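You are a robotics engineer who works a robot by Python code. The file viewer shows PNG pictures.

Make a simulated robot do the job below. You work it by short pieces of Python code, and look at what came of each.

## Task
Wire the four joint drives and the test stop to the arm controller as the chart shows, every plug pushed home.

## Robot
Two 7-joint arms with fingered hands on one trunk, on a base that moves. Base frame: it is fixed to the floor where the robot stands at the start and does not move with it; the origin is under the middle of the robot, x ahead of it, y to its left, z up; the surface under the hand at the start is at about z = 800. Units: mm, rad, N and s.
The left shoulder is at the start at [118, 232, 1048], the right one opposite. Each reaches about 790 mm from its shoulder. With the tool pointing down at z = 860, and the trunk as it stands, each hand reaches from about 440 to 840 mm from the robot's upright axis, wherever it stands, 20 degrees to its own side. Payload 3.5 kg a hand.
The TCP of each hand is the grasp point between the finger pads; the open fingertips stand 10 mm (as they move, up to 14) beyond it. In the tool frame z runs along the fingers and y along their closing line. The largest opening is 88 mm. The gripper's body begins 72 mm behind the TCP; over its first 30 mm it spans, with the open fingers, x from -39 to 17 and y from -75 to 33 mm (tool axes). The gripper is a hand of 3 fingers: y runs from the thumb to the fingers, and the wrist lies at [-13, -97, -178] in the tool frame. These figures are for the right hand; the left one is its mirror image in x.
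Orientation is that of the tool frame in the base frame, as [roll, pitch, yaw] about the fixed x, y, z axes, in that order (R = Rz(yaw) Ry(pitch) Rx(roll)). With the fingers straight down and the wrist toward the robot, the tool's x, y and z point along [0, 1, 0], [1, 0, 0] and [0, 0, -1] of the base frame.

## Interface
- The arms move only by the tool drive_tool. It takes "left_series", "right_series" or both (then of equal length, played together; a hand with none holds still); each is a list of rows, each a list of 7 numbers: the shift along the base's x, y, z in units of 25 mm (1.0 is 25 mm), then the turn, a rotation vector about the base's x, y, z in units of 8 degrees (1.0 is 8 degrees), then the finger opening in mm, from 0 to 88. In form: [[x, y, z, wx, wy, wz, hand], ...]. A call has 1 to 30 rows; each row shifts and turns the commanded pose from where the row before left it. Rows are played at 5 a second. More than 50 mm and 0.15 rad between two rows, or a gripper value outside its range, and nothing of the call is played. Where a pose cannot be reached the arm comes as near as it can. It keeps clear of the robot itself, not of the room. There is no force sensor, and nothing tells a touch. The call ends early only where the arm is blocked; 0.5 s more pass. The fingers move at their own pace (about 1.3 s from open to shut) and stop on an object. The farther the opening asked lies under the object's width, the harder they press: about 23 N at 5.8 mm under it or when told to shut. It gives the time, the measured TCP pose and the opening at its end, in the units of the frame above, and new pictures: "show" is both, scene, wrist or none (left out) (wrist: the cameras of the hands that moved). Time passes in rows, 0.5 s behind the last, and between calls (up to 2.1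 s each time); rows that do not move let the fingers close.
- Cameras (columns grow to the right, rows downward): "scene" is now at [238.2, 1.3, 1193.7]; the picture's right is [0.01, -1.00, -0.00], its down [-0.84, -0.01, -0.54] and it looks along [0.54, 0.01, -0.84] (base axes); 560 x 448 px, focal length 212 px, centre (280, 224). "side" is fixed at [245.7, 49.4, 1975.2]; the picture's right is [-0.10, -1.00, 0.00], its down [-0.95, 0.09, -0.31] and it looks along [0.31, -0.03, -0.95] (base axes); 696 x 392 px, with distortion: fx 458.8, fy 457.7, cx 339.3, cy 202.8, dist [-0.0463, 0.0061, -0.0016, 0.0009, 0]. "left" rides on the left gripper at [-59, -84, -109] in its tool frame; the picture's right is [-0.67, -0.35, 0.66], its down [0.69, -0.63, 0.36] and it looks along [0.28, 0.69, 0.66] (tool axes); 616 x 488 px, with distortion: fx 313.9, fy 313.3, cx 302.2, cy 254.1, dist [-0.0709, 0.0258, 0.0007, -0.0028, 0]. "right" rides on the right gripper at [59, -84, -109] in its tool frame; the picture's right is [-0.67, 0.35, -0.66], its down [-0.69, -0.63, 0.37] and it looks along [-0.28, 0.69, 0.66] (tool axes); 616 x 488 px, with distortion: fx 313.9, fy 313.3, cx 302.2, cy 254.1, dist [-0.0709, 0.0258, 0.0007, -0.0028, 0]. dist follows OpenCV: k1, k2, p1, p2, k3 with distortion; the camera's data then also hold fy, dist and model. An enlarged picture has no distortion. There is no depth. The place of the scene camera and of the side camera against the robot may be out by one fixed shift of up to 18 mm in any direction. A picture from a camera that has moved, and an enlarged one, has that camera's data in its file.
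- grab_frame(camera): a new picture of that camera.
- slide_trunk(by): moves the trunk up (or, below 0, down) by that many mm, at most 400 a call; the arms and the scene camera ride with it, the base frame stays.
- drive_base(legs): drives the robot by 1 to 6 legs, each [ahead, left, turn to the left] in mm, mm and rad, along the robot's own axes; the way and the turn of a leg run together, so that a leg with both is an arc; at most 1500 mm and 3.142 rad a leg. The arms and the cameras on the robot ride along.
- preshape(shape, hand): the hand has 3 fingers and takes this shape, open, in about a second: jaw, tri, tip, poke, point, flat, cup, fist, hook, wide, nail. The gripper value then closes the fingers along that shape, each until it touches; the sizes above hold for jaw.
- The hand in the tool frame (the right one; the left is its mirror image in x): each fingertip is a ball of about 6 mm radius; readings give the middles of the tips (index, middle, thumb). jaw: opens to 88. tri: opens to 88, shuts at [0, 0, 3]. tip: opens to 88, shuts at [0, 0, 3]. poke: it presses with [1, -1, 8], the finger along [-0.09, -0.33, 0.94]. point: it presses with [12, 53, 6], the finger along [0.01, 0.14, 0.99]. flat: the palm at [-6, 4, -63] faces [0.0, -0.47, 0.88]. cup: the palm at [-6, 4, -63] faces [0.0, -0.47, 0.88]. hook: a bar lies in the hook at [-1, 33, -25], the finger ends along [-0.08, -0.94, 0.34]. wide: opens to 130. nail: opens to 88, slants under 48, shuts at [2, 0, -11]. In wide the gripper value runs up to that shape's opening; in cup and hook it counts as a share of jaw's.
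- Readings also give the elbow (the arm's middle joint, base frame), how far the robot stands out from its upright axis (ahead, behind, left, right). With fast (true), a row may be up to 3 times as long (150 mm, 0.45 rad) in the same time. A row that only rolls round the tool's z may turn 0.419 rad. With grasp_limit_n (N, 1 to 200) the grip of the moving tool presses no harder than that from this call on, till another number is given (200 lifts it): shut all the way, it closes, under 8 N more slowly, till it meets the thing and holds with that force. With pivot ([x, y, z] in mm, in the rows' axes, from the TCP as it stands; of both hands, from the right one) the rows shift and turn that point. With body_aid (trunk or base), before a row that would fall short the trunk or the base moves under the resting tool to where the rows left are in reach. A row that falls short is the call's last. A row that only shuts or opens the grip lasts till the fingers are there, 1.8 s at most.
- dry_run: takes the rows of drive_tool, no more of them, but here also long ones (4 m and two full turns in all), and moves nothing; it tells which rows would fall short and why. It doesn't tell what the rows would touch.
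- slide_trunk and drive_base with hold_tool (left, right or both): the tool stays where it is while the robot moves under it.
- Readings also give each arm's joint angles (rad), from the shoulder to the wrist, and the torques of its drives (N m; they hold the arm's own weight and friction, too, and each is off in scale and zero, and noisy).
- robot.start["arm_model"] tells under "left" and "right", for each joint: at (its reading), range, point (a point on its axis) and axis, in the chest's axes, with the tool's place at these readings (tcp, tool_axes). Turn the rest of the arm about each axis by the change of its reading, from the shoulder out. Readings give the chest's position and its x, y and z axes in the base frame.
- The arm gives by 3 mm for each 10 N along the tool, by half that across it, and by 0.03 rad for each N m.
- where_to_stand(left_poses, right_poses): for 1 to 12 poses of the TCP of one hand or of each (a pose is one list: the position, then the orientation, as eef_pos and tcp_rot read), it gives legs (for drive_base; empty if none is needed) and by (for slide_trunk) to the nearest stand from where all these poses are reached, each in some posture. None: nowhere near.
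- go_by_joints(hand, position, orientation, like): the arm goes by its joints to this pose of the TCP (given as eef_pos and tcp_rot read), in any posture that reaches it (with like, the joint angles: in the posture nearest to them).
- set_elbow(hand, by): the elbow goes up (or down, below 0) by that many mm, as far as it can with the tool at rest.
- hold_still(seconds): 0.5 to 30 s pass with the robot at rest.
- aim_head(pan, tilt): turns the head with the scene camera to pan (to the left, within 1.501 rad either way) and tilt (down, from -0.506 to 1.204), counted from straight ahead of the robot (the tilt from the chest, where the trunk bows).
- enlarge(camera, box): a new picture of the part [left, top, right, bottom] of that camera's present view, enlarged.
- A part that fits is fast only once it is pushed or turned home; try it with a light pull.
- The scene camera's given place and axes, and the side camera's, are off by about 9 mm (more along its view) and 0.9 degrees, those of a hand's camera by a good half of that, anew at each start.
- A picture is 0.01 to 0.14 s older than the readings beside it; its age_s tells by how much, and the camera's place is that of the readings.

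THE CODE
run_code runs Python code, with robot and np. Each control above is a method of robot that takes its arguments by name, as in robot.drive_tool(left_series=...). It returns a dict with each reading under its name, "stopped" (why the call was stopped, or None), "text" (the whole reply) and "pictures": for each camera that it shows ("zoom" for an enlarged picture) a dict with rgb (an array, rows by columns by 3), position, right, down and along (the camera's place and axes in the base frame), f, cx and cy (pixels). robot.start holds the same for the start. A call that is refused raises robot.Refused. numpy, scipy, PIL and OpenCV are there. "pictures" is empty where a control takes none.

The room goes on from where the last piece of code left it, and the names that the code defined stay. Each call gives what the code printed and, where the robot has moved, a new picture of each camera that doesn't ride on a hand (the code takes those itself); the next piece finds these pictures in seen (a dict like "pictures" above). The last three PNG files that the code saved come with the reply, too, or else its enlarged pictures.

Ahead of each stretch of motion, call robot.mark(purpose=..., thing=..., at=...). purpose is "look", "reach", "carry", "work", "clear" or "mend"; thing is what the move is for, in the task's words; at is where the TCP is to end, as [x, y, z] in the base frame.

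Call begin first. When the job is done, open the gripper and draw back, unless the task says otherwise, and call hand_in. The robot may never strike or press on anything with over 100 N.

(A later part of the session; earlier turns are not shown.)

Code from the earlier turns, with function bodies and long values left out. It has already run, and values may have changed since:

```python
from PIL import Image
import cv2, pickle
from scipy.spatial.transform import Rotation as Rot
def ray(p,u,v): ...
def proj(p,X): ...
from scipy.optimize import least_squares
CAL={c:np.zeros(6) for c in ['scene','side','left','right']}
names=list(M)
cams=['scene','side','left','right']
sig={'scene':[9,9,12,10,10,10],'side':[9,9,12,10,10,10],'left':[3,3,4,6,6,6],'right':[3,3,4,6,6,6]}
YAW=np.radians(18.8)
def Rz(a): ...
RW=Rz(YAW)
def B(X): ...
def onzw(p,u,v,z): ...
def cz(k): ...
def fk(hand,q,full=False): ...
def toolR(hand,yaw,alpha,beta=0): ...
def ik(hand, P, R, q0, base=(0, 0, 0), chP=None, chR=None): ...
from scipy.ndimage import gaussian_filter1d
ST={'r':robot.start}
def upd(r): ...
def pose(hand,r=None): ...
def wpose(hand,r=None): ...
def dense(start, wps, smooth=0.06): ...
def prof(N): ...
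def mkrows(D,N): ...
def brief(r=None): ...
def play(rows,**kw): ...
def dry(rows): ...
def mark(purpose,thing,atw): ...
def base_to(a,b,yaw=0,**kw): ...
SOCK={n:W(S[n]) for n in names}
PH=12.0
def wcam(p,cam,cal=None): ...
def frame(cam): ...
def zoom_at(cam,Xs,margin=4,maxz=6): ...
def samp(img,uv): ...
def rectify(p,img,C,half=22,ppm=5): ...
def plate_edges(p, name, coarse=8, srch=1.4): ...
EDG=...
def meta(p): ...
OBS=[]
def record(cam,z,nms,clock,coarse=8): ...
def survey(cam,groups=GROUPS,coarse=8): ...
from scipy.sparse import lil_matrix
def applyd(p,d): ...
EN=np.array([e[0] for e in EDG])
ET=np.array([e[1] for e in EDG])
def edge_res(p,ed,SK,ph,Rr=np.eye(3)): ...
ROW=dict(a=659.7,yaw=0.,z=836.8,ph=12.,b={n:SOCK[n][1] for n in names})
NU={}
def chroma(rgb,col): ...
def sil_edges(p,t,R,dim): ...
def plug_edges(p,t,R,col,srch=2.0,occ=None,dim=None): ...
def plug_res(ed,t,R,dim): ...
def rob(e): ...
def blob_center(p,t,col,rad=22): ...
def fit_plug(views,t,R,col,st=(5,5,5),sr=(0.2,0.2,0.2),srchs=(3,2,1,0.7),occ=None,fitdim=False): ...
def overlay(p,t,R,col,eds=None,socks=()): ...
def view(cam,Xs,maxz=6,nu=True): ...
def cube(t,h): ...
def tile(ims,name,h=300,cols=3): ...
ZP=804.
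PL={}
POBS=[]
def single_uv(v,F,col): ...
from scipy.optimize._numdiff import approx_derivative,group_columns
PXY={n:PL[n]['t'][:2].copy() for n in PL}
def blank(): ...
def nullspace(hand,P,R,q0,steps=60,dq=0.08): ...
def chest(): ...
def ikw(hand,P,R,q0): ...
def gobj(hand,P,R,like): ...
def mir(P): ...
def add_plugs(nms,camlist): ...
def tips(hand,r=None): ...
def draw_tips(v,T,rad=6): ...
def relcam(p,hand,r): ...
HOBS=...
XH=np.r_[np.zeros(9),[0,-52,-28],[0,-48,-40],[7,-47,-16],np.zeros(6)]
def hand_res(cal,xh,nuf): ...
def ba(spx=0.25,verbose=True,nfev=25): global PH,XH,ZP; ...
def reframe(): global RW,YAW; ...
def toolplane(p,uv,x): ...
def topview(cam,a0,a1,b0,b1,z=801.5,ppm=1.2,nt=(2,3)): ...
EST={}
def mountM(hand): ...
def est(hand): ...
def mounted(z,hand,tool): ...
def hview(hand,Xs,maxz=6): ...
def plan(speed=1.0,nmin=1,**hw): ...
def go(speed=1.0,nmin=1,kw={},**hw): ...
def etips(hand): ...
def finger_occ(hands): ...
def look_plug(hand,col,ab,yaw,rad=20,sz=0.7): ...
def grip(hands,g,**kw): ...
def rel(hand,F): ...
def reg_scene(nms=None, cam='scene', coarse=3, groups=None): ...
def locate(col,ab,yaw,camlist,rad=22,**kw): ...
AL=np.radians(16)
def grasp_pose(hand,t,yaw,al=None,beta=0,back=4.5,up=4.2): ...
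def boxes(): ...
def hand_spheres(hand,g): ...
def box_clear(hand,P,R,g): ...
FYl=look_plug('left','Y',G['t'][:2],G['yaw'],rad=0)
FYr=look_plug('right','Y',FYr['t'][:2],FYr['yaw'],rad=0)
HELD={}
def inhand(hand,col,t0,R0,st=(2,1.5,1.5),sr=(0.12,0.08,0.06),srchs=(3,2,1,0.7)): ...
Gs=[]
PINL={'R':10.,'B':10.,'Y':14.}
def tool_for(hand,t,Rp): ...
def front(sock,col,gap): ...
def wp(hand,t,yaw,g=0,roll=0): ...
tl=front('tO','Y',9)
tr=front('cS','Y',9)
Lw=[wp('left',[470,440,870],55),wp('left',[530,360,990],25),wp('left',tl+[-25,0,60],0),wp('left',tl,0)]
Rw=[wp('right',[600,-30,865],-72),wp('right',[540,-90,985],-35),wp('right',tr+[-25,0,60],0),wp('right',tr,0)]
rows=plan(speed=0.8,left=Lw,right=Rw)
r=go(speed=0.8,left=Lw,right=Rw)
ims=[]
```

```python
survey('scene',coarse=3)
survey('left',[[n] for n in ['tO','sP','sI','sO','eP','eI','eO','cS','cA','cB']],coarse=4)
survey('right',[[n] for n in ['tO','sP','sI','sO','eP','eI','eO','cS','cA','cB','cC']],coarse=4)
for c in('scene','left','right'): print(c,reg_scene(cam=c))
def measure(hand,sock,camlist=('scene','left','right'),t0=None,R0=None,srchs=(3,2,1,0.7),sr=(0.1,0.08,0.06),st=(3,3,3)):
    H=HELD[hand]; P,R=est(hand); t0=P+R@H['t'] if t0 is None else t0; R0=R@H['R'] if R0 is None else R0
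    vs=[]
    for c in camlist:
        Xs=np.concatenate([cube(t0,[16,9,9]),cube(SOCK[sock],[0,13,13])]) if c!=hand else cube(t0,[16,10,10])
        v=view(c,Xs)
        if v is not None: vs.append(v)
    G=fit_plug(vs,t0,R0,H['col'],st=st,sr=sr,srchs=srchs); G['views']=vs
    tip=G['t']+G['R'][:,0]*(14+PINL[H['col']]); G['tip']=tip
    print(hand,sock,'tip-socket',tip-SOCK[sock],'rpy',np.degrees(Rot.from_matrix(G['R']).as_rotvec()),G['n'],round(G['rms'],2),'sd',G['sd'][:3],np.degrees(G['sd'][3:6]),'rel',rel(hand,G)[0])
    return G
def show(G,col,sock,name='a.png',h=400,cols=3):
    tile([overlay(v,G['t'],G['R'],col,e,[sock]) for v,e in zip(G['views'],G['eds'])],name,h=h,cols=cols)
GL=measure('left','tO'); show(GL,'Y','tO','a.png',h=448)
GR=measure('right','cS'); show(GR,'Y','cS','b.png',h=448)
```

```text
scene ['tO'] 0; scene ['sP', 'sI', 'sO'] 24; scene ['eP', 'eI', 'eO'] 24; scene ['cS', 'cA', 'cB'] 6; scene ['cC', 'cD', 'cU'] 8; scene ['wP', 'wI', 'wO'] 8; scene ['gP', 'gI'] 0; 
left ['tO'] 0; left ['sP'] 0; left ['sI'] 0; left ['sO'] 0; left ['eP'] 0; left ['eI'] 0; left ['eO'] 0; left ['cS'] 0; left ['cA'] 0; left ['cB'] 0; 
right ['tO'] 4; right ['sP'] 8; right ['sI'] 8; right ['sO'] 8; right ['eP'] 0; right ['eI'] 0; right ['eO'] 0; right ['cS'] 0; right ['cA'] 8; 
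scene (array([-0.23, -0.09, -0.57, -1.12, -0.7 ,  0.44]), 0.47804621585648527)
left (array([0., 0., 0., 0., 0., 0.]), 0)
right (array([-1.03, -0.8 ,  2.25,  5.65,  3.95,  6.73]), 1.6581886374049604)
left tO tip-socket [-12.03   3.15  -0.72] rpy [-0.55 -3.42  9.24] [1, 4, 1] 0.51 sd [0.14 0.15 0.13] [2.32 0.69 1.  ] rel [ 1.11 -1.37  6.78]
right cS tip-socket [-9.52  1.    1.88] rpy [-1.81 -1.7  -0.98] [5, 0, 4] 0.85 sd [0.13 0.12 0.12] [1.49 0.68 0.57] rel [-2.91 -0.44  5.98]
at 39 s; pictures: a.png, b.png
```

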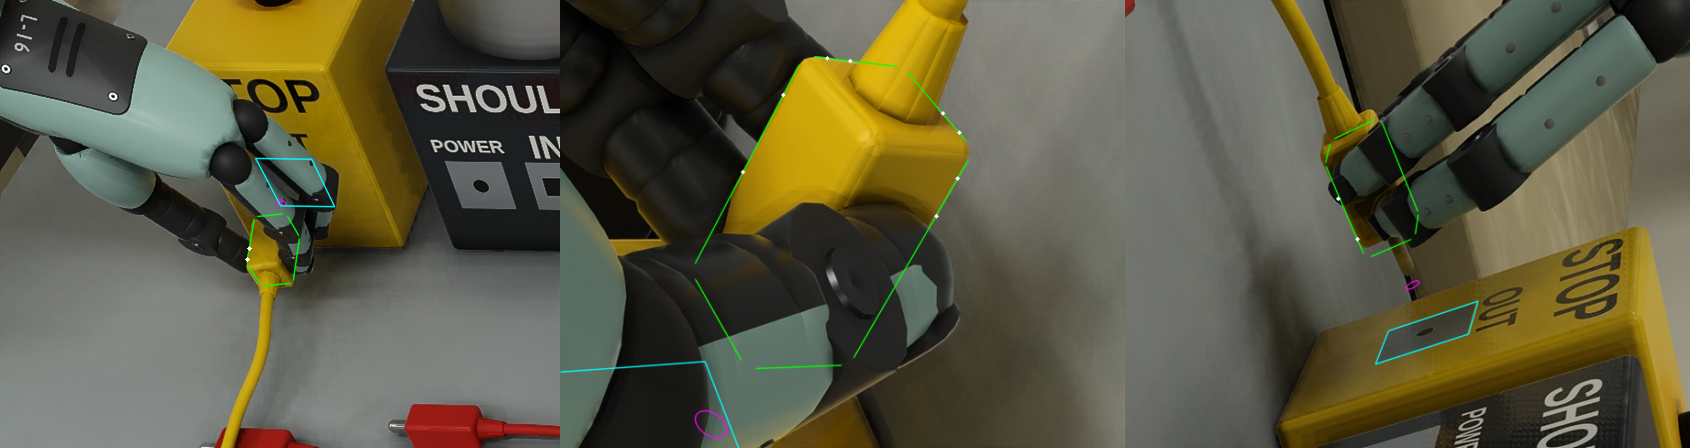

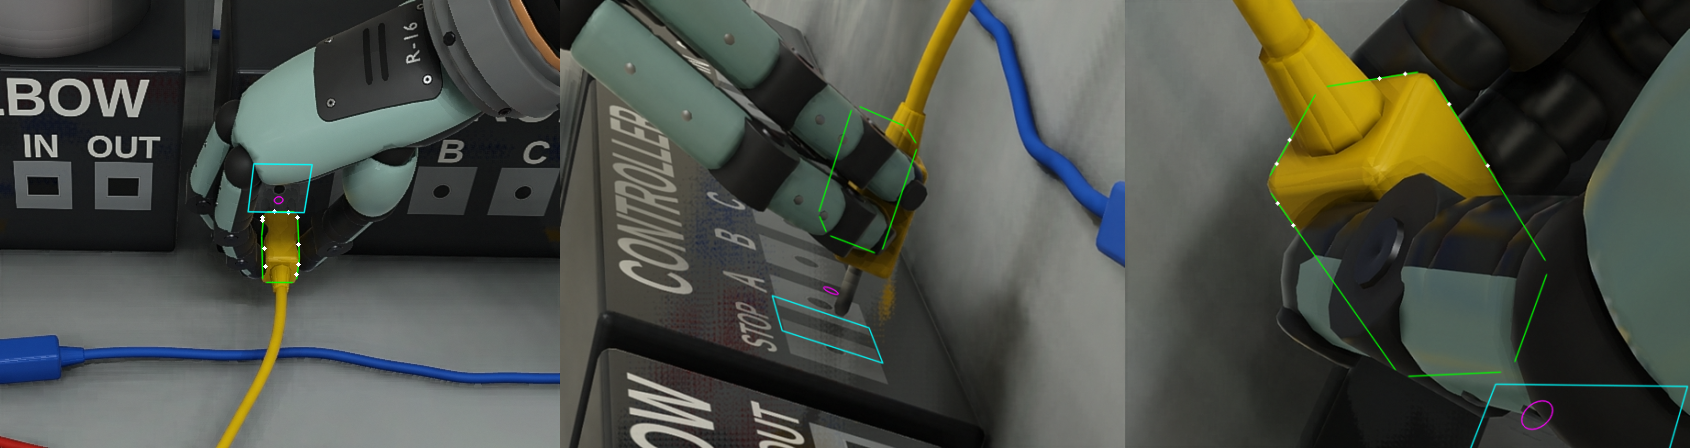

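```python
USB={'cU','wI','wO','gI','sI','sO','eI','eO'}
HOLE=lambda n:(6.6,4.6) if n in USB else ((2.3,2.3) if n in('tO','cS') else (3.3,3.3))
def shiftcam(p,du,dv):
    q=dict(p); q['cx']=p['cx']+du; q['cy']=p['cy']+dv; return q
def fillq(im,p,pts,val):
    cv2.fillPoly(im,[np.round((proj(p,pts)-.5)*16).astype(np.int32)],float(val),cv2.LINE_8,4)
def rect(C,hb,hz): return C+np.array([[0,a*hb,b*hz] for a,b in[(1,1),(1,-1),(-1,-1),(-1,1)]])
def hole_poly(n,grow=0):
    hb,hz=HOLE(n)
    if n in USB: return rect(SOCK[n],hb+grow,hz+grow)
    an=np.linspace(0,2*np.pi,24,endpoint=False); return SOCK[n]+np.stack([0*an,np.cos(an),np.sin(an)],1)*(hb+grow)
def gray(p):
    if 'gr' not in p: p['gr']=cv2.GaussianBlur(p['rgb'].astype(np.float32).min(2),(0,0),0.9)
    return p['gr']
def edge_profiles(p,n,offs):
    t=np.linspace(-10,10,31); out=[]
    for e,(nrm,tan) in enumerate(EDG):
        uv=proj(p,SOCK[n]+nrm*PH+tan*t[:,None]); d=uv[-1]-uv[0]; L=np.linalg.norm(d); d/=L; m=np.array([d[1],-d[0]])
        if m@(proj(p,SOCK[n]+nrm*(PH+1))[0]-uv[15])<0: m=-m
        out.append((uv,m,L))
    return out
def coarse_shift(p,nms,rad):
    img=np.log(gray(p)+10); gx=cv2.Sobel(img,cv2.CV_32F,1,0,ksize=3)/8; gy=cv2.Sobel(img,cv2.CV_32F,0,1,ksize=3)/8
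    gx=cv2.GaussianBlur(gx,(0,0),1); gy=cv2.GaussianBlur(gy,(0,0),1)
    g=np.arange(-rad,rad+1); sc=np.zeros((len(g),len(g))); H,Wd=img.shape
    for n in nms:
        for uv,m,L in edge_profiles(p,n,None):
            Gm=np.pad(np.clip(-(gx*m[0]+gy*m[1]),-0.02,0.04),rad+1)
            for u,v in uv[::2]:
                i,j=int(v),int(u)
                if 0<=i<H and 0<=j<Wd: sc+=Gm[i+1:i+2+2*rad,j+1:j+2+2*rad]*min(1,L/60)
    j,i=np.unravel_index(sc.argmax(),sc.shape); return g[i],g[j]
def plate_edges2(p,n,srch=3):
    img=gray(p); out=[]; o=np.arange(-srch-4,srch+4.01,0.25)
    for e,(uv,m,L) in enumerate(edge_profiles(p,n,None)):
        if L<14: continue
        I=samp(img,uv[:,None,:]+o[None,:,None]*m); G=-gaussian_filter1d(np.nan_to_num(I),2,axis=1,order=1); pts=[]
        for i in range(len(uv)):
            if np.isnan(I[i]).any(): continue
            j=16+G[i,16:-16].argmax()
            if j<=16 or j>=len(o)-17: continue
            ins=I[i,j-14:j-9].mean(); outs=I[i,j+10:j+15].mean()
            if ins-outs<max(6,0.15*ins) or ins>190: continue
            w=np.maximum(G[i,j-8:j+9]-0.3*G[i,j],0); pts.append((i,(w*o[j-8:j+9]).sum()/w.sum()))
        if len(pts)<9: continue
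        pts=np.array(pts); best=None
        for k in range(60):
            a,b=pts[np.random.choice(len(pts),2,replace=False)]
            if abs(a[0]-b[0])<3: continue
            sl=(b[1]-a[1])/(b[0]-a[0])
            if abs(sl)*30/L>0.035: continue
            inl=abs(pts[:,1]-a[1]-sl*(pts[:,0]-a[0]))<0.45
            if best is None or inl.sum()>best.sum(): best=inl
        if best is None or best.sum()<9 or best.sum()<0.5*(np.ptp(pts[best,0])+1): continue
        q=pts[best]; co=np.polyfit(q[:,0],q[:,1],1); tm,ts=q[:,0].mean(),q[:,0].std()
        for tt in(tm-ts,tm+ts):
            base=np.array([np.interp(tt,np.arange(31),uv[:,k]) for k in(0,1)]); out.append((n,e,base+m*np.polyval(co,tt),best.sum()/31*min(1,L/50)))
    return out
def survey2(cam,groups,rad=30,keep=None):
    clock=ST['r']['clock']; ims=[]
    for g in groups:
        Xs=np.array([SOCK[n]+[0,sb*17,sz*17] for n in g for sb in(-1,1) for sz in(-1,1)]); v=view(cam,Xs)
        if v is None: continue
        du,dv=coarse_shift(v,g,rad); q=shiftcam(v,du,dv); ed=sum([plate_edges2(q,n) for n in g],[])
        print(cam,g,(int(du),int(dv)),len(ed)//2,end='; ')
        if len(ed)>=4: OBS.append(dict(cam=cam,clock=clock,meta=meta(v['raw']),edges=ed))
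        im=(255*(v['rgb']/255.)**0.7).astype(np.uint8).copy()
        for e in ed: cv2.circle(im,(int(e[2][0]),int(e[2][1])),2,(255,0,255),-1)
        ims.append(im)
    print(); return ims
def forget(cam):
    k=(cam,ST['r']['clock']); OBS[:]=[o for o in OBS if (o['cam'],o['clock'])!=k]; NU.pop(k,None)
forget('left');forget('right')
ims=survey2('left',[['tO'],['eP','eI','eO'],['cS','cA','cB','cC']],45)+survey2('right',[['tO'],['sP','sI','sO'],['cS','cA']],45)
tile(ims,'a.png',h=400)
```

```text
left ['tO'] (-12, 31) 2; left ['eP', 'eI', 'eO'] (5, 25) 12; left ['cS', 'cA', 'cB', 'cC'] (9, 25) 13; 
right ['tO'] (-8, 9) 4; right ['sP', 'sI', 'sO'] (-2, 10) 12; right ['cS', 'cA'] (11, 20) 6;
at 39 s; pictures: a.png
```

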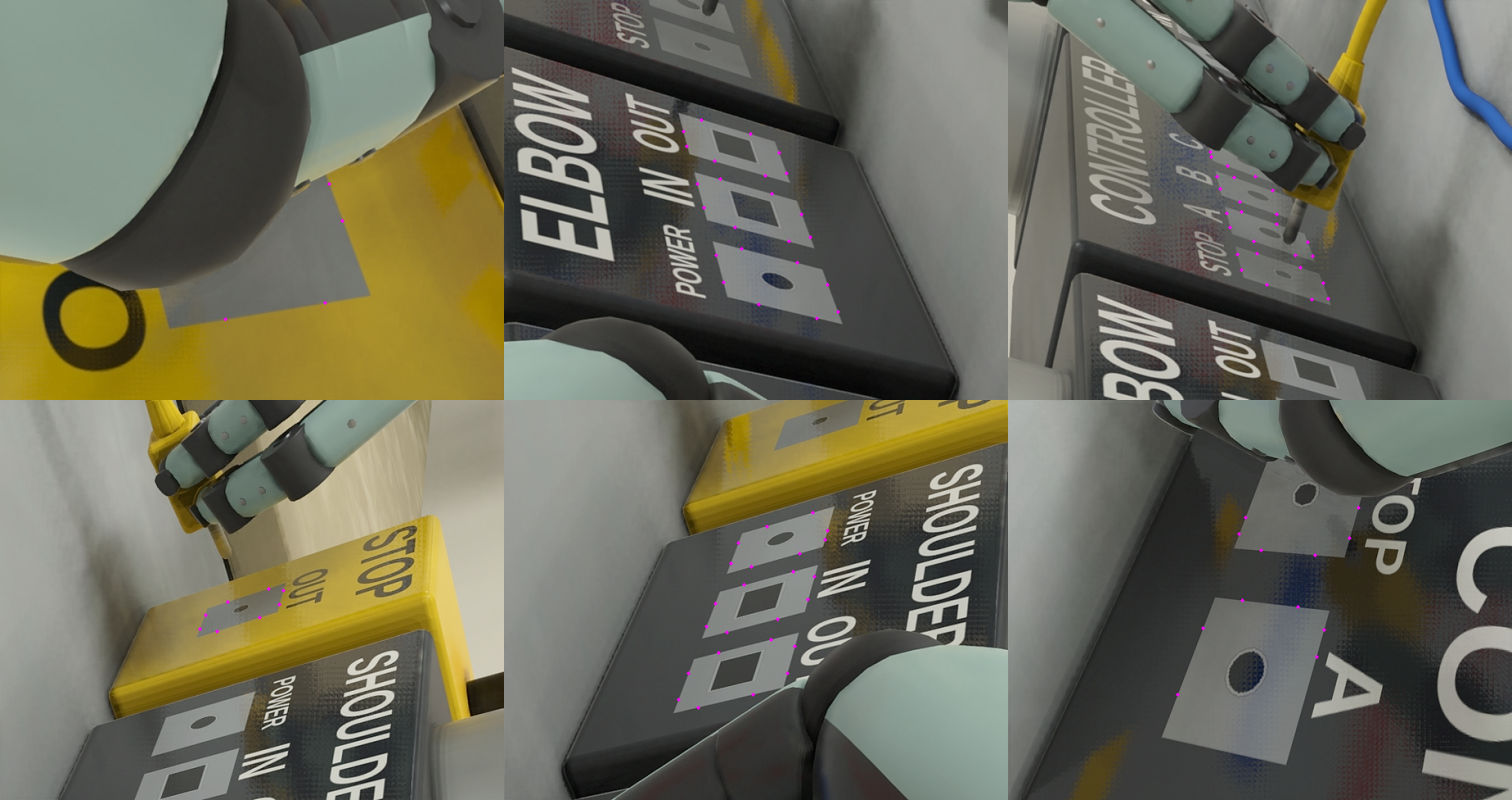

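```python
s=ba(); reframe()
for c in('scene','left','right'): print(c,NU[(c,ST['r']['clock'])], reg_scene(cam=c))
GL=measure('left','tO'); show(GL,'Y','tO','a.png',h=448)
GR=measure('right','cS'); show(GR,'Y','cS','b.png',h=448)
```

```text
rms 0.188 0.82 0.44 row [658.75   1.   834.26  12.06] cS -56.96 ZP 806.31 sd [0.6  1.23 0.87 0.02 0.39] 0.88
scene [  3.71   9.15   7.86 -14.96 -16.45  -6.26] sd [0.7  0.76 1.02 1.06 1.07 1.31]
side [ 9.06 -2.19 12.47  2.91  2.67  1.29] sd [1.52 1.98 1.92 2.37 2.16 2.26]
left [-2.03 -7.55  9.63  5.85 13.39 11.44] sd [0.59 0.44 0.78 1.14 1.01 1.15]
right [  3.89  -2.94  -6.23 -18.6   -6.87  -9.75] sd [0.61 0.47 0.79 1.33 1.04 1.13]
nuis rms [0.72 1.17 0.59 2.76 1.98 2.81] XH [  0.1    0.46   0.43   0.43  -0.13  -0.15   0.94  -0.01   0.78   1.82 -48.27 -29.86   2.52 -45.48 -37.97   8.99 -45.63 -17.9    0.33  -0.14   0.31
  -1.13  -0.68  -1.28]
scene [-0.11 -0.18 -0.57 -1.2  -0.57  0.33] (array([-0.12, -0.08, -0.53, -1.01, -0.55,  0.33]), 0.4936901738425767)
left [ 0.84 -0.66 -0.43  7.69 -2.99 -4.33] (array([ 1.37, -1.04, -3.56,  4.58, -2.14, -4.23]), 1.0582959919446802)
right [-0.5   0.41  1.46  5.86  1.66  9.12] (array([-0.99,  0.2 ,  1.63,  4.37,  3.54,  5.95]), 1.2400545270004208)
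left tO tip-socket [-14.91   3.66  -0.86] rpy [-4.41 -4.81 10.  ] [4, 4, 4] 1.22 sd [0.11 0.13 0.08] [1.34 0.55 0.96] rel [-0.82 -0.5   6.56]
right cS tip-socket [-9.36  0.62  1.7 ] rpy [-2.48 -2.7  -1.79] [4, 3, 4] 0.77 sd [0.08 0.1  0.08] [1.32 0.55 0.65] rel [-3.77 -1.25  6.65]
at 39 s; pictures: a.png, b.png
```

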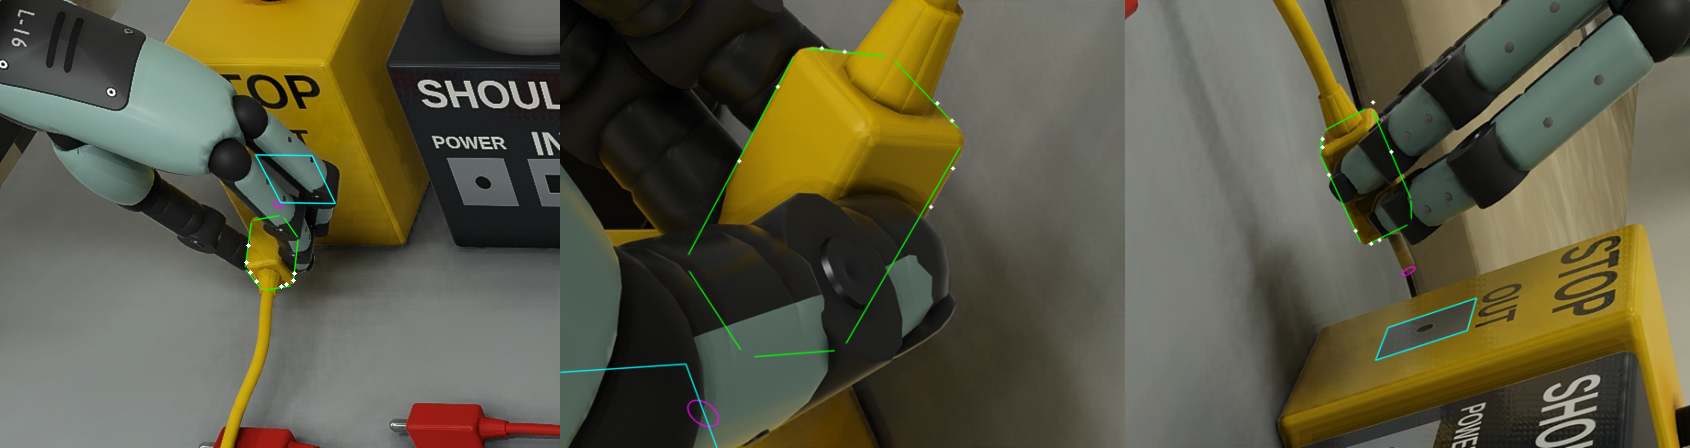

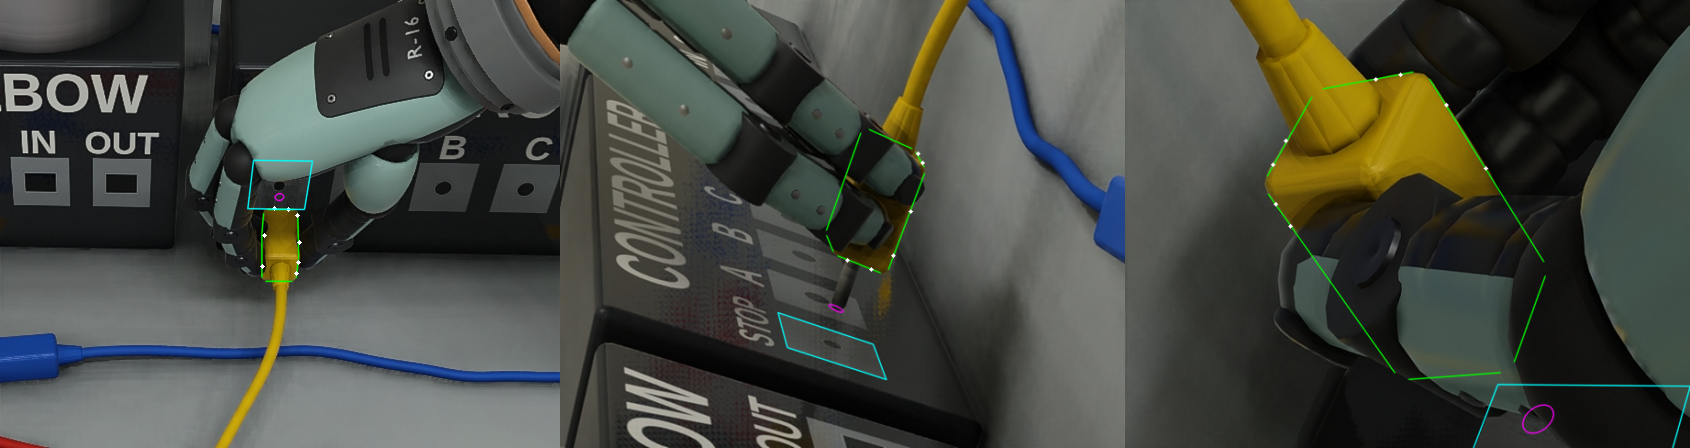

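```python
def reg_cam(cam,sp=(1.5,1.5,1.5,6,6,6),verbose=False):
    k=(cam,ST['r']['clock']); ob=[o for o in OBS if (o['cam'],o['clock'])==k]
    def f(d): return np.concatenate([rob(edge_res(applyd(wcam(o['meta'],cam),d),o['edges'],SOCK,PH)/0.3) for o in ob]+[d/np.array(sp)])
    s=least_squares(f,np.zeros(6)); NU[k]=s.x
    if verbose:
        for o in ob:
            e=edge_res(applyd(wcam(o['meta'],cam),s.x),o['edges'],SOCK,PH); print([(x[0]+'LRTB'[x[1]],round(float(a),1),round(float(b),1)) for x,a,b in zip(o['edges'][::2],e[::2],e[1::2])])
    return s.x,(float(np.std(s.fun[:-6])) if ob else 0)
for c in('left','right'): print(c,reg_cam(c,verbose=True))
for k in NU: print(k,NU[k])
G=inhand('left','Y',HELD['left']['t'],HELD['left']['R']); G=inhand('right','Y',HELD['right']['t'],HELD['right']['R'])
print(ST['r']['left_fingertips'],ST['r']['right_fingertips']); blank()
```

```text
[('tOL', 24.8, 26.2), ('tOB', 0.0, -0.1)]
[('ePL', 0.0, 0.5), ('ePR', -0.1, 0.3), ('ePT', 0.2, 0.2), ('ePB', -0.1, -0.1), ('eIL', -0.1, 0.3), ('eIR', -0.5, -0.1), ('eIT', 0.2, 0.2), ('eIB', -0.1, -0.1), ('eOL', -0.3, 0.1), ('eOR', -0.5, -0.1), ('eOT', 0.2, 0.1), ('eOB', -0.2, -0.1)]
[('cSL', -0.3, 0.1), ('cSR', -0.5, -0.1), ('cST', 0.1, 0.0), ('cSB', -0.4, -0.3), ('cAL', -0.3, 0.0), ('cAR', -0.0, 0.2), ('cAT', 0.1, 0.1), ('cAB', -0.4, -0.3), ('cBL', -0.1, 0.3), ('cBR', -0.1, 0.4), ('cBT', 0.1, 0.1), ('cCL', 0.1, 0.3), ('cCT', -0.0, 0.1)]
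left (array([ 1.01, -0.93, -4.04,  5.21, -0.32, -6.13]), 1.020952025286671)
[('tOL', -0.0, -0.8), ('tOR', 0.0, -0.7), ('tOT', 0.3, 0.3), ('tOB', -0.5, -0.5)]
[('sPL', 0.7, -0.3), ('sPR', 1.0, -0.1), ('sPT', 0.2, 0.1), ('sPB', -0.2, -0.2), ('sIL', 1.0, -0.0), ('sIR', 1.0, -0.1), ('sIT', 0.3, 0.2), ('sIB', -0.2, -0.2), ('sOL', 1.2, 0.1), ('sOR', 1.1, 0.0), ('sOT', 0.2, 0.2), ('sOB', -0.2, -0.2)]
[('cSR', 0.2, -0.5), ('cST', 0.0, 0.1), ('cSB', -0.0, -0.0), ('cAL', 0.1, -0.6), ('cAT', 0.0, 0.0), ('cAB', -0.1, -0.1)]
right (array([ 0.7 ,  1.01,  1.31,  9.21, -3.13, 15.07]), 0.9941494180170458)
('left', 0.0) [ 1.53  0.7   0.42 -0.99  0.46  1.26]
('left', 1.9) [-1.75 -0.28 -0.28 -1.65  0.81 -0.2 ]
('right', 0.0) [ 1.1  -1.98 -1.03 -2.62  4.56 -3.02]
('right', 1.9) [ 0.39 -2.93 -0.34 -0.94  0.18 -1.31]
('scene', 0.0) [ 0.21 -2.2   1.11 -0.35  2.8  -1.79]
('scene', 1.9) [ 0.15  1.25  0.17  1.43 -0.8   0.19]
('side', 0) [ 0.11 -0.03  0.09  0.12  0.11  0.05]
('left', 6.0) [-0.18  0.26  0.3  -0.38  0.52  2.31]
('left', 16.1) [ 0.49  0.06  0.37 -0.82 -0.4   0.82]
('right', 16.1) [ 0.27  0.34 -0.49 -0.41 -1.15 -4.04]
('scene', 16.1) [ 0.01  1.36  0.19  1.62 -0.63  0.19]
('left', 17.7) [ 0.75  0.46  0.25 -4.64  2.79  0.15]
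('scene', 17.7) [-0.08  0.05 -0.34 -0.83 -0.78  0.44]
('scene', 25.7) [-0.12 -0.17 -0.5  -1.27 -0.68  0.4 ]
('right', 28.3) [ 0.73  1.46 -0.05 -1.01 -4.15 -1.26]
('scene', 32.6) [0. 0. 0. 0. 0. 0.]
('scene', 38.7) [-0.12 -0.08 -0.53 -1.01 -0.55  0.33]
('left', 38.7) [ 1.01 -0.93 -4.04  5.21 -0.32 -6.13]
('right', 38.7) [ 0.7   1.01  1.31  9.21 -3.13 15.07]
left in hand [-0.1   0.22  6.08] roll,pitch,yaw [0.34 2.02 6.54] [4] 0.47 sd [0.44 0.53 0.53] [2.46 2.2  2.22]
right in hand [-4.62 -1.72  4.55] roll,pitch,yaw [-3.76  1.37 -1.27] [4] 0.23 sd [0.51 0.66 0.59] [2.15 2.09 2.17]
[[-4.9, 8.9, 3.6], [9.2, 8.1, 2.4], [-1.5, -10.6, 1.5]] [[4.2, 9.4, 3.1], [-9.3, 9.0, 2.5], [-0.6, -11.4, 2.6]]
at 39 s; pictures: z.png
```

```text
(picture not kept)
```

```python
LM={}
for n,ab,yw in [('R1_l',(545,205),90),('B1_l',(585,47),95),('R2_l',(530,278),90),('R3_l',(465,41),90),('R1_r',(537,-407),-90),('R2_r',(514,-335),-90)]:
    F=locate(n[0],ab,np.radians(yw),['scene','side']); LM[n]=F
    for c in('left','right'):
        for nu in(False,True):
            v=view(c,cube(F['t'],[24,24,10]),nu=nu)
            if v is None: continue
            cc=blob_center(v,F['t'],n[0],15)
            if cc is None: continue
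            o,d=ray(v,*cc); t=o+d*((F['t']-o)@d)
            G=fit_plug([v],t,F['R'],n[0],st=(3,3,3),sr=(0.02,0.02,0.02)); o,d=ray(v,*proj(v,G['t'])[0]); e=(o+d*((F['t']-o)@d))-F['t']
            print('   ',c,nu,G['n'],round(G['rms'],2),'miss',e,'dist',round(np.linalg.norm(F['t']-o)))
blank()
```

```text
R [545.83 204.83 806.69] 89.2 ['scene', 'side'] [6, 5] 0.31
    left False [6] 0.27 miss [ 2.28  1.26 -1.31] dist 193
    left True [6] 0.27 miss [-1.21  0.63 -1.07] dist 196
    right False [6] 0.3 miss [ 0.19 -0.73 -2.07] dist 373
    right True [6] 0.33 miss [-0.24  0.21  0.59] dist 373
B [584.65  46.58 806.22] 98.0 ['scene', 'side'] [6, 5] 0.35
    left False [4] 0.29 miss [ 2.75  1.46 -2.53] dist 339
    left True [4] 0.41 miss [-0.64  0.09 -0.58] dist 342
    right False [6] 0.33 miss [ 0.18 -0.43 -0.6 ] dist 237
    right True [5] 0.41 miss [-0.39  0.35  0.38] dist 236
R [531.17 277.05 806.84] 87.8 ['scene', 'side'] [6, 5] 0.39
    left False [6] 0.19 miss [ 2.01  1.11 -0.72] dist 140
    left True [6] 0.19 miss [-1.65  1.47 -1.15] dist 143
    right False [5] 0.45 miss [ 0.32 -0.65 -2.24] dist 442
    right True [5] 0.38 miss [-0.17  0.23  0.8 ] dist 441
R [465.61  39.66 807.6 ] 90.3 ['scene', 'side'] [5, 3] 0.42
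R [ 537.62 -408.08  806.95] -90.1 ['scene', 'side'] [5, 5] 0.34
    left False [5] 0.38 miss [ 4.59  1.03 -6.09] dist 777
    left True [6] 0.34 miss [ 0.21  0.18 -1.18] dist 780
R [ 515.19 -336.42  806.25] -91.5 ['scene'] [6] 0.16
    left False [7] 0.25 miss [ 3.55  0.81 -5.04] dist 706
    left True [6] 0.32 miss [-0.86  0.03 -0.08] dist 709
at 39 s; pictures: z.png
```

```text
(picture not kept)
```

```python
for n,F in LM.items():
    nn=n[:2]+"'"+n[2:]; PL[nn]=F; PXY[nn]=F['t'][:2].copy()
add_plugs([n[:2]+"'"+n[2:] for n in LM],cams); print()
BOXOF={n:'tsecwg'.index(n[0]) for n in names}
XB=np.zeros(13)
def ba(spx=0.25,verbose=True,nfev=25):
    global PH,ZP,XH,XB
    kf=lambda o:(o['cam'],o['clock'] if o['cam']!='side' else 0)
    keys=sorted({kf(o) for o in OBS+POBS}); ki={k:i for i,k in enumerate(keys)}
    pns=sorted({o['name'] for o in POBS}); pi={n:i for i,n in enumerate(pns)}
    nx=24+4+18+1; npl=nx+13; nh=npl+2*len(pns); nb=nh+24
    x0=np.r_[np.concatenate([CAL[c] for c in cams]),ROW['a'],ROW['yaw'],ROW['z'],ROW['ph'],[ROW['b'][n] for n in names],ZP,XB,np.concatenate([PXY[n] for n in pns]),XH,np.concatenate([NU.get(k,np.zeros(6)) for k in keys])]
    snu=np.array([[1.2,1.2,1.2,4,4,4] if k[0] in('left','right') else [1,1,1,2,2,2] for k in keys])
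    def socks(x): return {n:np.array([x[24]-x[25]*1e-3*x[28+i]+x[nx+BOXOF[n]],x[28+i],x[26]+x[nx+6+BOXOF[n]]]) for i,n in enumerate(names)}
    def f(x):
        cal={c:x[6*i:6*i+6] for i,c in enumerate(cams)}; ph=x[27]
        SK=socks(x); Rr=Rz(x[25]*1e-3)@Rot.from_rotvec([0,x[nx+12]*1e-3,0]).as_matrix(); r=[]; cache={}
        def cam_(o):
            k=kf(o)
            if k not in cache: cache[k]=applyd(wcam(o['meta'],o['cam'],cal),x[nb+6*ki[k]:nb+6*ki[k]+6])
            p=dict(cache[k]); p.update(f=o['meta']['f'],cx=o['meta']['cx'],cy=o['meta']['cy']); return p
        for o in OBS: r.append(rob(edge_res(cam_(o),o['edges'],SK,ph,Rr)/spx))
        for o in POBS:
            j=npl+2*pi[o['name']]; p=cam_(o); X=np.r_[x[j:j+2],x[46]]; ppm=p['f']/np.linalg.norm(X-p['position'])
            r.append(rob((proj(p,X)[0]-o['uv'])/np.hypot(0.4,0.1*ppm)))
        r.append(np.concatenate([cal[c]/sig[c] for c in cams])); r.append((x[nb:].reshape(-1,6)/snu).ravel())
        r.append(x[nx:npl]/np.r_[[0.7]*6,[0.2]*6,15]); r.append(hand_res(cal,x[nh:nb],cam_))
        return np.concatenate(r)
    n=len(f(x0)); Sp=lil_matrix((n,len(x0)),dtype=int); i=0
    for o in OBS:
        m=len(o['edges']); k=ki[kf(o)]; c=cams.index(o['cam'])
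        Sp[i:i+m,6*c:6*c+6]=1; Sp[i:i+m,24:28]=1; Sp[i:i+m,nx+12]=1; Sp[i:i+m,nb+6*k:nb+6*k+6]=1
        for jj,e in enumerate(o['edges']): Sp[i+jj,[28+names.index(e[0]),nx+BOXOF[e[0]],nx+6+BOXOF[e[0]]]]=1
        i+=m
    ne=i
    for o in POBS:
        k=ki[kf(o)]; c=cams.index(o['cam']); j=npl+2*pi[o['name']]
        Sp[i:i+2,6*c:6*c+6]=1; Sp[i:i+2,46]=1; Sp[i:i+2,j:j+2]=1; Sp[i:i+2,nb+6*k:nb+6*k+6]=1; i+=2
    for j in range(24): Sp[i+j,j]=1
    for j in range(len(x0)-nb): Sp[i+24+j,nb+j]=1
    ih=i+24+len(x0)-nb
    for j in range(13): Sp[ih+j,nx+j]=1
    ih+=13; Sp[ih:,:24]=1; Sp[ih:,nh:nb]=1
    for o in HOBS:
        if o['cam']!=o['hand']: k=ki[kf(o)]; Sp[ih:,nb+6*k:nb+6*k+6]=1
    Sp=Sp.tocsr(); gr=group_columns(Sp)
    s=least_squares(f,x0,jac=lambda x:approx_derivative(f,x,method='2-point',abs_step=1e-4,sparsity=(Sp,gr)).toarray(),x_scale='jac',max_nfev=nfev,ftol=1e-6)
    x=s.x; sd=np.sqrt(np.diag(np.linalg.inv(s.jac.T@s.jac)))
    for j,c in enumerate(cams): CAL[c]=x[6*j:6*j+6].copy()
    ROW.update(a=x[24],yaw=x[25],z=x[26],ph=x[27],b={n:x[28+j] for j,n in enumerate(names)}); PH=x[27]; ZP=x[46]; XH=x[nh:nb].copy(); XB=x[nx:npl].copy()
    SOCK.update(socks(x))
    for n in pns: PXY[n]=x[npl+2*pi[n]:npl+2*pi[n]+2].copy()
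    for k in keys: NU[k]=x[nb+6*ki[k]:nb+6*ki[k]+6].copy()
    if verbose:
        print('rms',round(np.std(s.fun[:ne])*spx,3),round(np.std(s.fun[ne:i]),2),round(np.std(s.fun[ih:]),2),'row',x[24:28],'cS',round(x[28],2),'ZP',round(ZP,2),'sd',sd[24:29],sd[46].round(2))
        for j,c in enumerate(cams): print(c,CAL[c],'sd',sd[6*j:6*j+6])
        print('XB',XB,'sd',sd[nx+12].round(1),'XH',XH[:9])
    return s
def reframe():
    global YAW,RW
    d=ROW['yaw']*1e-3; Rd=Rz(-d); YAW+=d; RW=Rz(YAW)
    for n in names: SOCK[n]=Rd@SOCK[n]; ROW['b'][n]=SOCK[n][1]
    ROW['yaw']=0.
    for n in PXY: PXY[n]=Rd[:2,:2]@PXY[n]
    for o in HOBS: o['tool']=(Rd@o['tool'][0],Rd@o['tool'][1])
    EST.clear()
s=ba(nfev=40); reframe()
for c in('left','right'):
    k=(c,ST['r']['clock']); print(k,NU[k])
    for o in OBS:
        if (o['cam'],o['clock'])==k:
            e=edge_res(applyd(wcam(o['meta'],c),NU[k]),o['edges'],SOCK,PH,Rot.from_rotvec([0,XB[12]*1e-3,0]).as_matrix()); print([(x[0]+'LRTB'[x[1]],round(float(a),1),round(float(b),1)) for x,a,b in zip(o['edges'][::2],e[::2],e[1::2])][:6])
blank()
```

```text
R1'_l scene; R1'_l side; R1'_l left; R1'_l right; B1'_l scene; B1'_l side; B1'_l right; R2'_l scene; R2'_l side; R2'_l left; R2'_l right; R3'_l scene; R1'_r scene; R1'_r side; R1'_r left; R2'_r scene; R2'_r left; 
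rms 0.167 0.4 0.42 row [662.18   1.09 834.2   12.12] cS -57.89 ZP 805.17 sd [0.79 1.4  0.92 0.02 0.45] 0.94
scene [  4.35  13.12  10.35  -3.38 -17.27  -6.98] sd [0.77 0.82 1.08 1.24 1.13 1.41]
side [15.41 11.39 10.77 16.33 -3.05  2.16] sd [1.6  2.17 2.05 2.52 2.2  2.33]
left [-0.73 -6.09  9.45 12.88  3.55  9.83] sd [0.63 0.5  0.83 1.77 1.75 1.76]
right [  2.68  -1.32  -5.3  -13.37   0.4   -8.32] sd [0.65 0.54 0.86 1.96 1.8  1.85]
XB [ -0.06  -0.08  -0.03   0.02   0.05   0.1    0.12   0.08   0.02  -0.04  -0.05  -0.12 -16.5 ] sd 1.0 XH [-0.3   0.26  0.25  0.04 -0.32 -0.33  0.8  -0.21  1.34]
('left', 38.7) [-0.86 -0.02  0.1  -2.69  4.08  0.59]
[('tOL', -0.1, 1.1), ('tOB', 0.1, -0.1)]
[('ePL', -1.1, -0.0), ('ePR', -0.9, 0.2), ('ePT', 0.6, 0.6), ('ePB', -0.3, -0.3), ('eIL', -0.8, 0.2), ('eIR', -0.9, 0.1)]
[('cSL', -0.7, 0.1), ('cSR', -0.9, 0.0), ('cST', 0.1, 0.1), ('cSB', -0.5, -0.5), ('cAL', -0.8, 0.0), ('cAR', -0.3, 0.3)]
('right', 38.7) [ 0.36  1.24  1.59 -1.32  0.66 -0.32]
[('tOL', -0.1, -0.8), ('tOR', -0.0, -0.6), ('tOT', 0.7, 0.7), ('tOB', -0.3, -0.3)]
[('sPL', 0.5, -0.4), ('sPR', 0.9, -0.1), ('sPT', 0.4, 0.4), ('sPB', -0.1, -0.1), ('sIL', 0.8, -0.1), ('sIR', 0.9, -0.1)]
[('cSR', 0.5, -0.2), ('cST', 0.2, 0.2), ('cSB', -0.1, -0.1), ('cAL', 0.0, -0.6), ('cAT', 0.1, 0.1), ('cAB', -0.3, -0.2)]
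at 39 s; pictures: z.png
```

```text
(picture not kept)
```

```python
import inspect
XP=np.zeros(3)  # extra half height, px bias, thickness
def edge_res(p,ed,SK,ph,Rr=np.eye(3),xp=None):
    xp=XP if xp is None else xp
    C=np.array([SK[e[0]] for e in ed]); ei=np.array([e[1] for e in ed]); uv=np.array([e[2] for e in ed]); w=np.sqrt(np.array([e[3] for e in ed]))
    n=EN[ei]@Rr.T; t=ET[ei]@Rr.T; E=C+n*(ph+xp[0]*(ei>=2))[:,None]
    vis=((p['position']-E)*n).sum(1)>0; E=E+np.outer(vis*xp[2],[1,0,0])
    A=proj(p,E-t*10); Bq=proj(p,E+t*10); d=Bq-A; d/=np.linalg.norm(d,axis=1)[:,None]; m=np.stack([d[:,1],-d[:,0]],1)
    m*=np.sign(((proj(p,E+n)-proj(p,E))*m).sum(1))[:,None]
    return w*(((uv-A)*m).sum(1)-xp[1])
def ba(spx=0.25,verbose=True,nfev=25,spitch=15):
    global PH,ZP,XH,XB,XP
    kf=lambda o:(o['cam'],o['clock'] if o['cam']!='side' else 0)
    keys=sorted({kf(o) for o in OBS+POBS}); ki={k:i for i,k in enumerate(keys)}
    pns=sorted({o['name'] for o in POBS}); pi={n:i for i,n in enumerate(pns)}
    nx=24+4+18+1; npl=nx+16; nh=npl+2*len(pns); nb=nh+24
    x0=np.r_[np.concatenate([CAL[c] for c in cams]),ROW['a'],ROW['yaw'],ROW['z'],ROW['ph'],[ROW['b'][n] for n in names],ZP,XB,XP,np.concatenate([PXY[n] for n in pns]),XH,np.concatenate([NU.get(k,np.zeros(6)) for k in keys])]
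    snu=np.array([[1.2,1.2,1.2,4,4,4] if k[0] in('left','right') else [1,1,1,2,2,2] for k in keys])
    def socks(x): return {n:np.array([x[24]-x[25]*1e-3*x[28+i]+x[nx+BOXOF[n]],x[28+i],x[26]+x[nx+6+BOXOF[n]]]) for i,n in enumerate(names)}
    def f(x):
        cal={c:x[6*i:6*i+6] for i,c in enumerate(cams)}; ph=x[27]
        SK=socks(x); Rr=Rz(x[25]*1e-3)@Rot.from_rotvec([0,x[nx+12]*1e-3,0]).as_matrix(); r=[]; cache={}
        def cam_(o):
            k=kf(o)
            if k not in cache: cache[k]=applyd(wcam(o['meta'],o['cam'],cal),x[nb+6*ki[k]:nb+6*ki[k]+6])
            p=dict(cache[k]); p.update(f=o['meta']['f'],cx=o['meta']['cx'],cy=o['meta']['cy']); return p
        for o in OBS: r.append(rob(edge_res(cam_(o),o['edges'],SK,ph,Rr,x[nx+13:npl])/spx))
        for o in POBS:
            j=npl+2*pi[o['name']]; p=cam_(o); X=np.r_[x[j:j+2],x[46]]; ppm=p['f']/np.linalg.norm(X-p['position'])
            r.append(rob((proj(p,X)[0]-o['uv'])/np.hypot(0.4,0.1*ppm)))
        r.append(np.concatenate([cal[c]/sig[c] for c in cams])); r.append((x[nb:].reshape(-1,6)/snu).ravel())
        r.append(x[nx:npl]/np.r_[[0.3]*6,[0.1]*6,spitch,0.5,0.5,0.5]); r.append(hand_res(cal,x[nh:nb],cam_))
        return np.concatenate(r)
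    n=len(f(x0)); Sp=lil_matrix((n,len(x0)),dtype=int); i=0
    for o in OBS:
        m=len(o['edges']); k=ki[kf(o)]; c=cams.index(o['cam'])
        Sp[i:i+m,6*c:6*c+6]=1; Sp[i:i+m,24:28]=1; Sp[i:i+m,nx+12:npl]=1; Sp[i:i+m,nb+6*k:nb+6*k+6]=1
        for jj,e in enumerate(o['edges']): Sp[i+jj,[28+names.index(e[0]),nx+BOXOF[e[0]],nx+6+BOXOF[e[0]]]]=1
        i+=m
    ne=i
    for o in POBS:
        k=ki[kf(o)]; c=cams.index(o['cam']); j=npl+2*pi[o['name']]
        Sp[i:i+2,6*c:6*c+6]=1; Sp[i:i+2,46]=1; Sp[i:i+2,j:j+2]=1; Sp[i:i+2,nb+6*k:nb+6*k+6]=1; i+=2
    for j in range(24): Sp[i+j,j]=1
    for j in range(len(x0)-nb): Sp[i+24+j,nb+j]=1
    ih=i+24+len(x0)-nb
    for j in range(16): Sp[ih+j,nx+j]=1
    ih+=16; Sp[ih:,:24]=1; Sp[ih:,nh:nb]=1
    for o in HOBS:
        if o['cam']!=o['hand']: k=ki[kf(o)]; Sp[ih:,nb+6*k:nb+6*k+6]=1
    Sp=Sp.tocsr(); gr=group_columns(Sp)
    s=least_squares(f,x0,jac=lambda x:approx_derivative(f,x,method='2-point',abs_step=1e-4,sparsity=(Sp,gr)).toarray(),x_scale='jac',max_nfev=nfev,ftol=1e-6)
    x=s.x; sd=np.sqrt(np.diag(np.linalg.inv(s.jac.T@s.jac)))
    for j,c in enumerate(cams): CAL[c]=x[6*j:6*j+6].copy()
    ROW.update(a=x[24],yaw=x[25],z=x[26],ph=x[27],b={n:x[28+j] for j,n in enumerate(names)}); PH=x[27]; ZP=x[46]; XH=x[nh:nb].copy(); XB=x[nx:nx+13].copy(); XP=x[nx+13:npl].copy()
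    SOCK.update(socks(x))
    for n in pns: PXY[n]=x[npl+2*pi[n]:npl+2*pi[n]+2].copy()
    for k in keys: NU[k]=x[nb+6*ki[k]:nb+6*ki[k]+6].copy()
    if verbose:
        print('cost',round(s.cost),'rms',round(np.std(s.fun[:ne])*spx,3),round(np.std(s.fun[ne:i]),2),round(np.std(s.fun[ih:]),2),'row',x[24:28],'cS',round(x[28],2),'ZP',round(ZP,2),'sd',sd[24:29],sd[46].round(2))
        for j,c in enumerate(cams): print(c,CAL[c],'sd',sd[6*j:6*j+6])
        print('XB',XB,'sd',sd[nx+12].round(1),'XP',XP,'XH',XH[:9])
    return s
s=ba(nfev=40); reframe()
for c in('left','right'):
    k=(c,ST['r']['clock']); print(k,NU[k])
    for o in OBS:
        if (o['cam'],o['clock'])==k:
            e=edge_res(applyd(wcam(o['meta'],c),NU[k]),o['edges'],SOCK,PH,Rot.from_rotvec([0,XB[12]*1e-3,0]).as_matrix()); print([(x[0]+'LRTB'[x[1]],round(float(a),1),round(float(b),1)) for x,a,b in zip(o['edges'][::2],e[::2],e[1::2])][:6])
blank()
```

```text
cost 238 rms 0.13 0.31 0.4 row [661.01   1.42 834.94  12.08] cS -58.44 ZP 805.92 sd [0.74 1.4  0.92 0.02 0.45] 0.94
scene [  4.57  13.65  10.42  -2.67 -17.44  -7.96] sd [0.77 0.82 1.08 1.23 1.13 1.41]
side [11.96  5.29 11.75 11.   -0.25  0.26] sd [1.59 2.14 2.05 2.5  2.2  2.34]
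left [-1.45 -6.95  9.38  8.81  7.97  9.27] sd [0.63 0.51 0.83 1.78 1.75 1.76]
right [  2.7   -1.3   -5.38 -12.05   0.98  -9.24] sd [0.65 0.54 0.86 1.95 1.79 1.85]
XB [ 0.03 -0.02 -0.   -0.   -0.   -0.01  0.01  0.   -0.02 -0.01  0.01 -0.    0.19] sd 1.3 XP [-0.23  0.1  -0.02] XH [-0.25  0.42  0.21  0.08 -0.16 -0.37  0.74 -0.04  1.35]
('left', 38.7) [-0.37 -0.68  0.17  0.65 -0.54  0.59]
[('tOL', -0.0, 0.1), ('tOB', 0.0, -0.1)]
[('ePL', -0.1, -0.1), ('ePR', -0.1, -0.1), ('ePT', -0.1, -0.0), ('ePB', 0.0, -0.0), ('eIL', 0.0, 0.0), ('eIR', 0.1, 0.1)]
[('cSL', 0.0, 0.0), ('cSR', 0.1, 0.0), ('cST', 0.0, 0.0), ('cSB', -0.2, -0.1), ('cAL', -0.1, -0.1), ('cAR', -0.2, -0.1)]
('right', 38.7) [ 0.5   1.13  1.86  0.18  0.34 -0.29]
[('tOL', -0.2, -0.2), ('tOR', 0.1, -0.1), ('tOT', -0.3, -0.3), ('tOB', -0.3, -0.3)]
[('sPL', -0.1, -0.0), ('sPR', -0.3, -0.2), ('sPT', -0.1, -0.0), ('sPB', -0.0, -0.1), ('sIL', 0.0, 0.0), ('sIR', -0.0, -0.0)]
[('cSR', -0.1, -0.0), ('cST', -0.0, -0.0), ('cSB', 0.0, -0.0), ('cAL', -0.1, -0.1), ('cAT', -0.0, -0.0), ('cAB', -0.0, -0.0)]
at 39 s; pictures: z.png
```

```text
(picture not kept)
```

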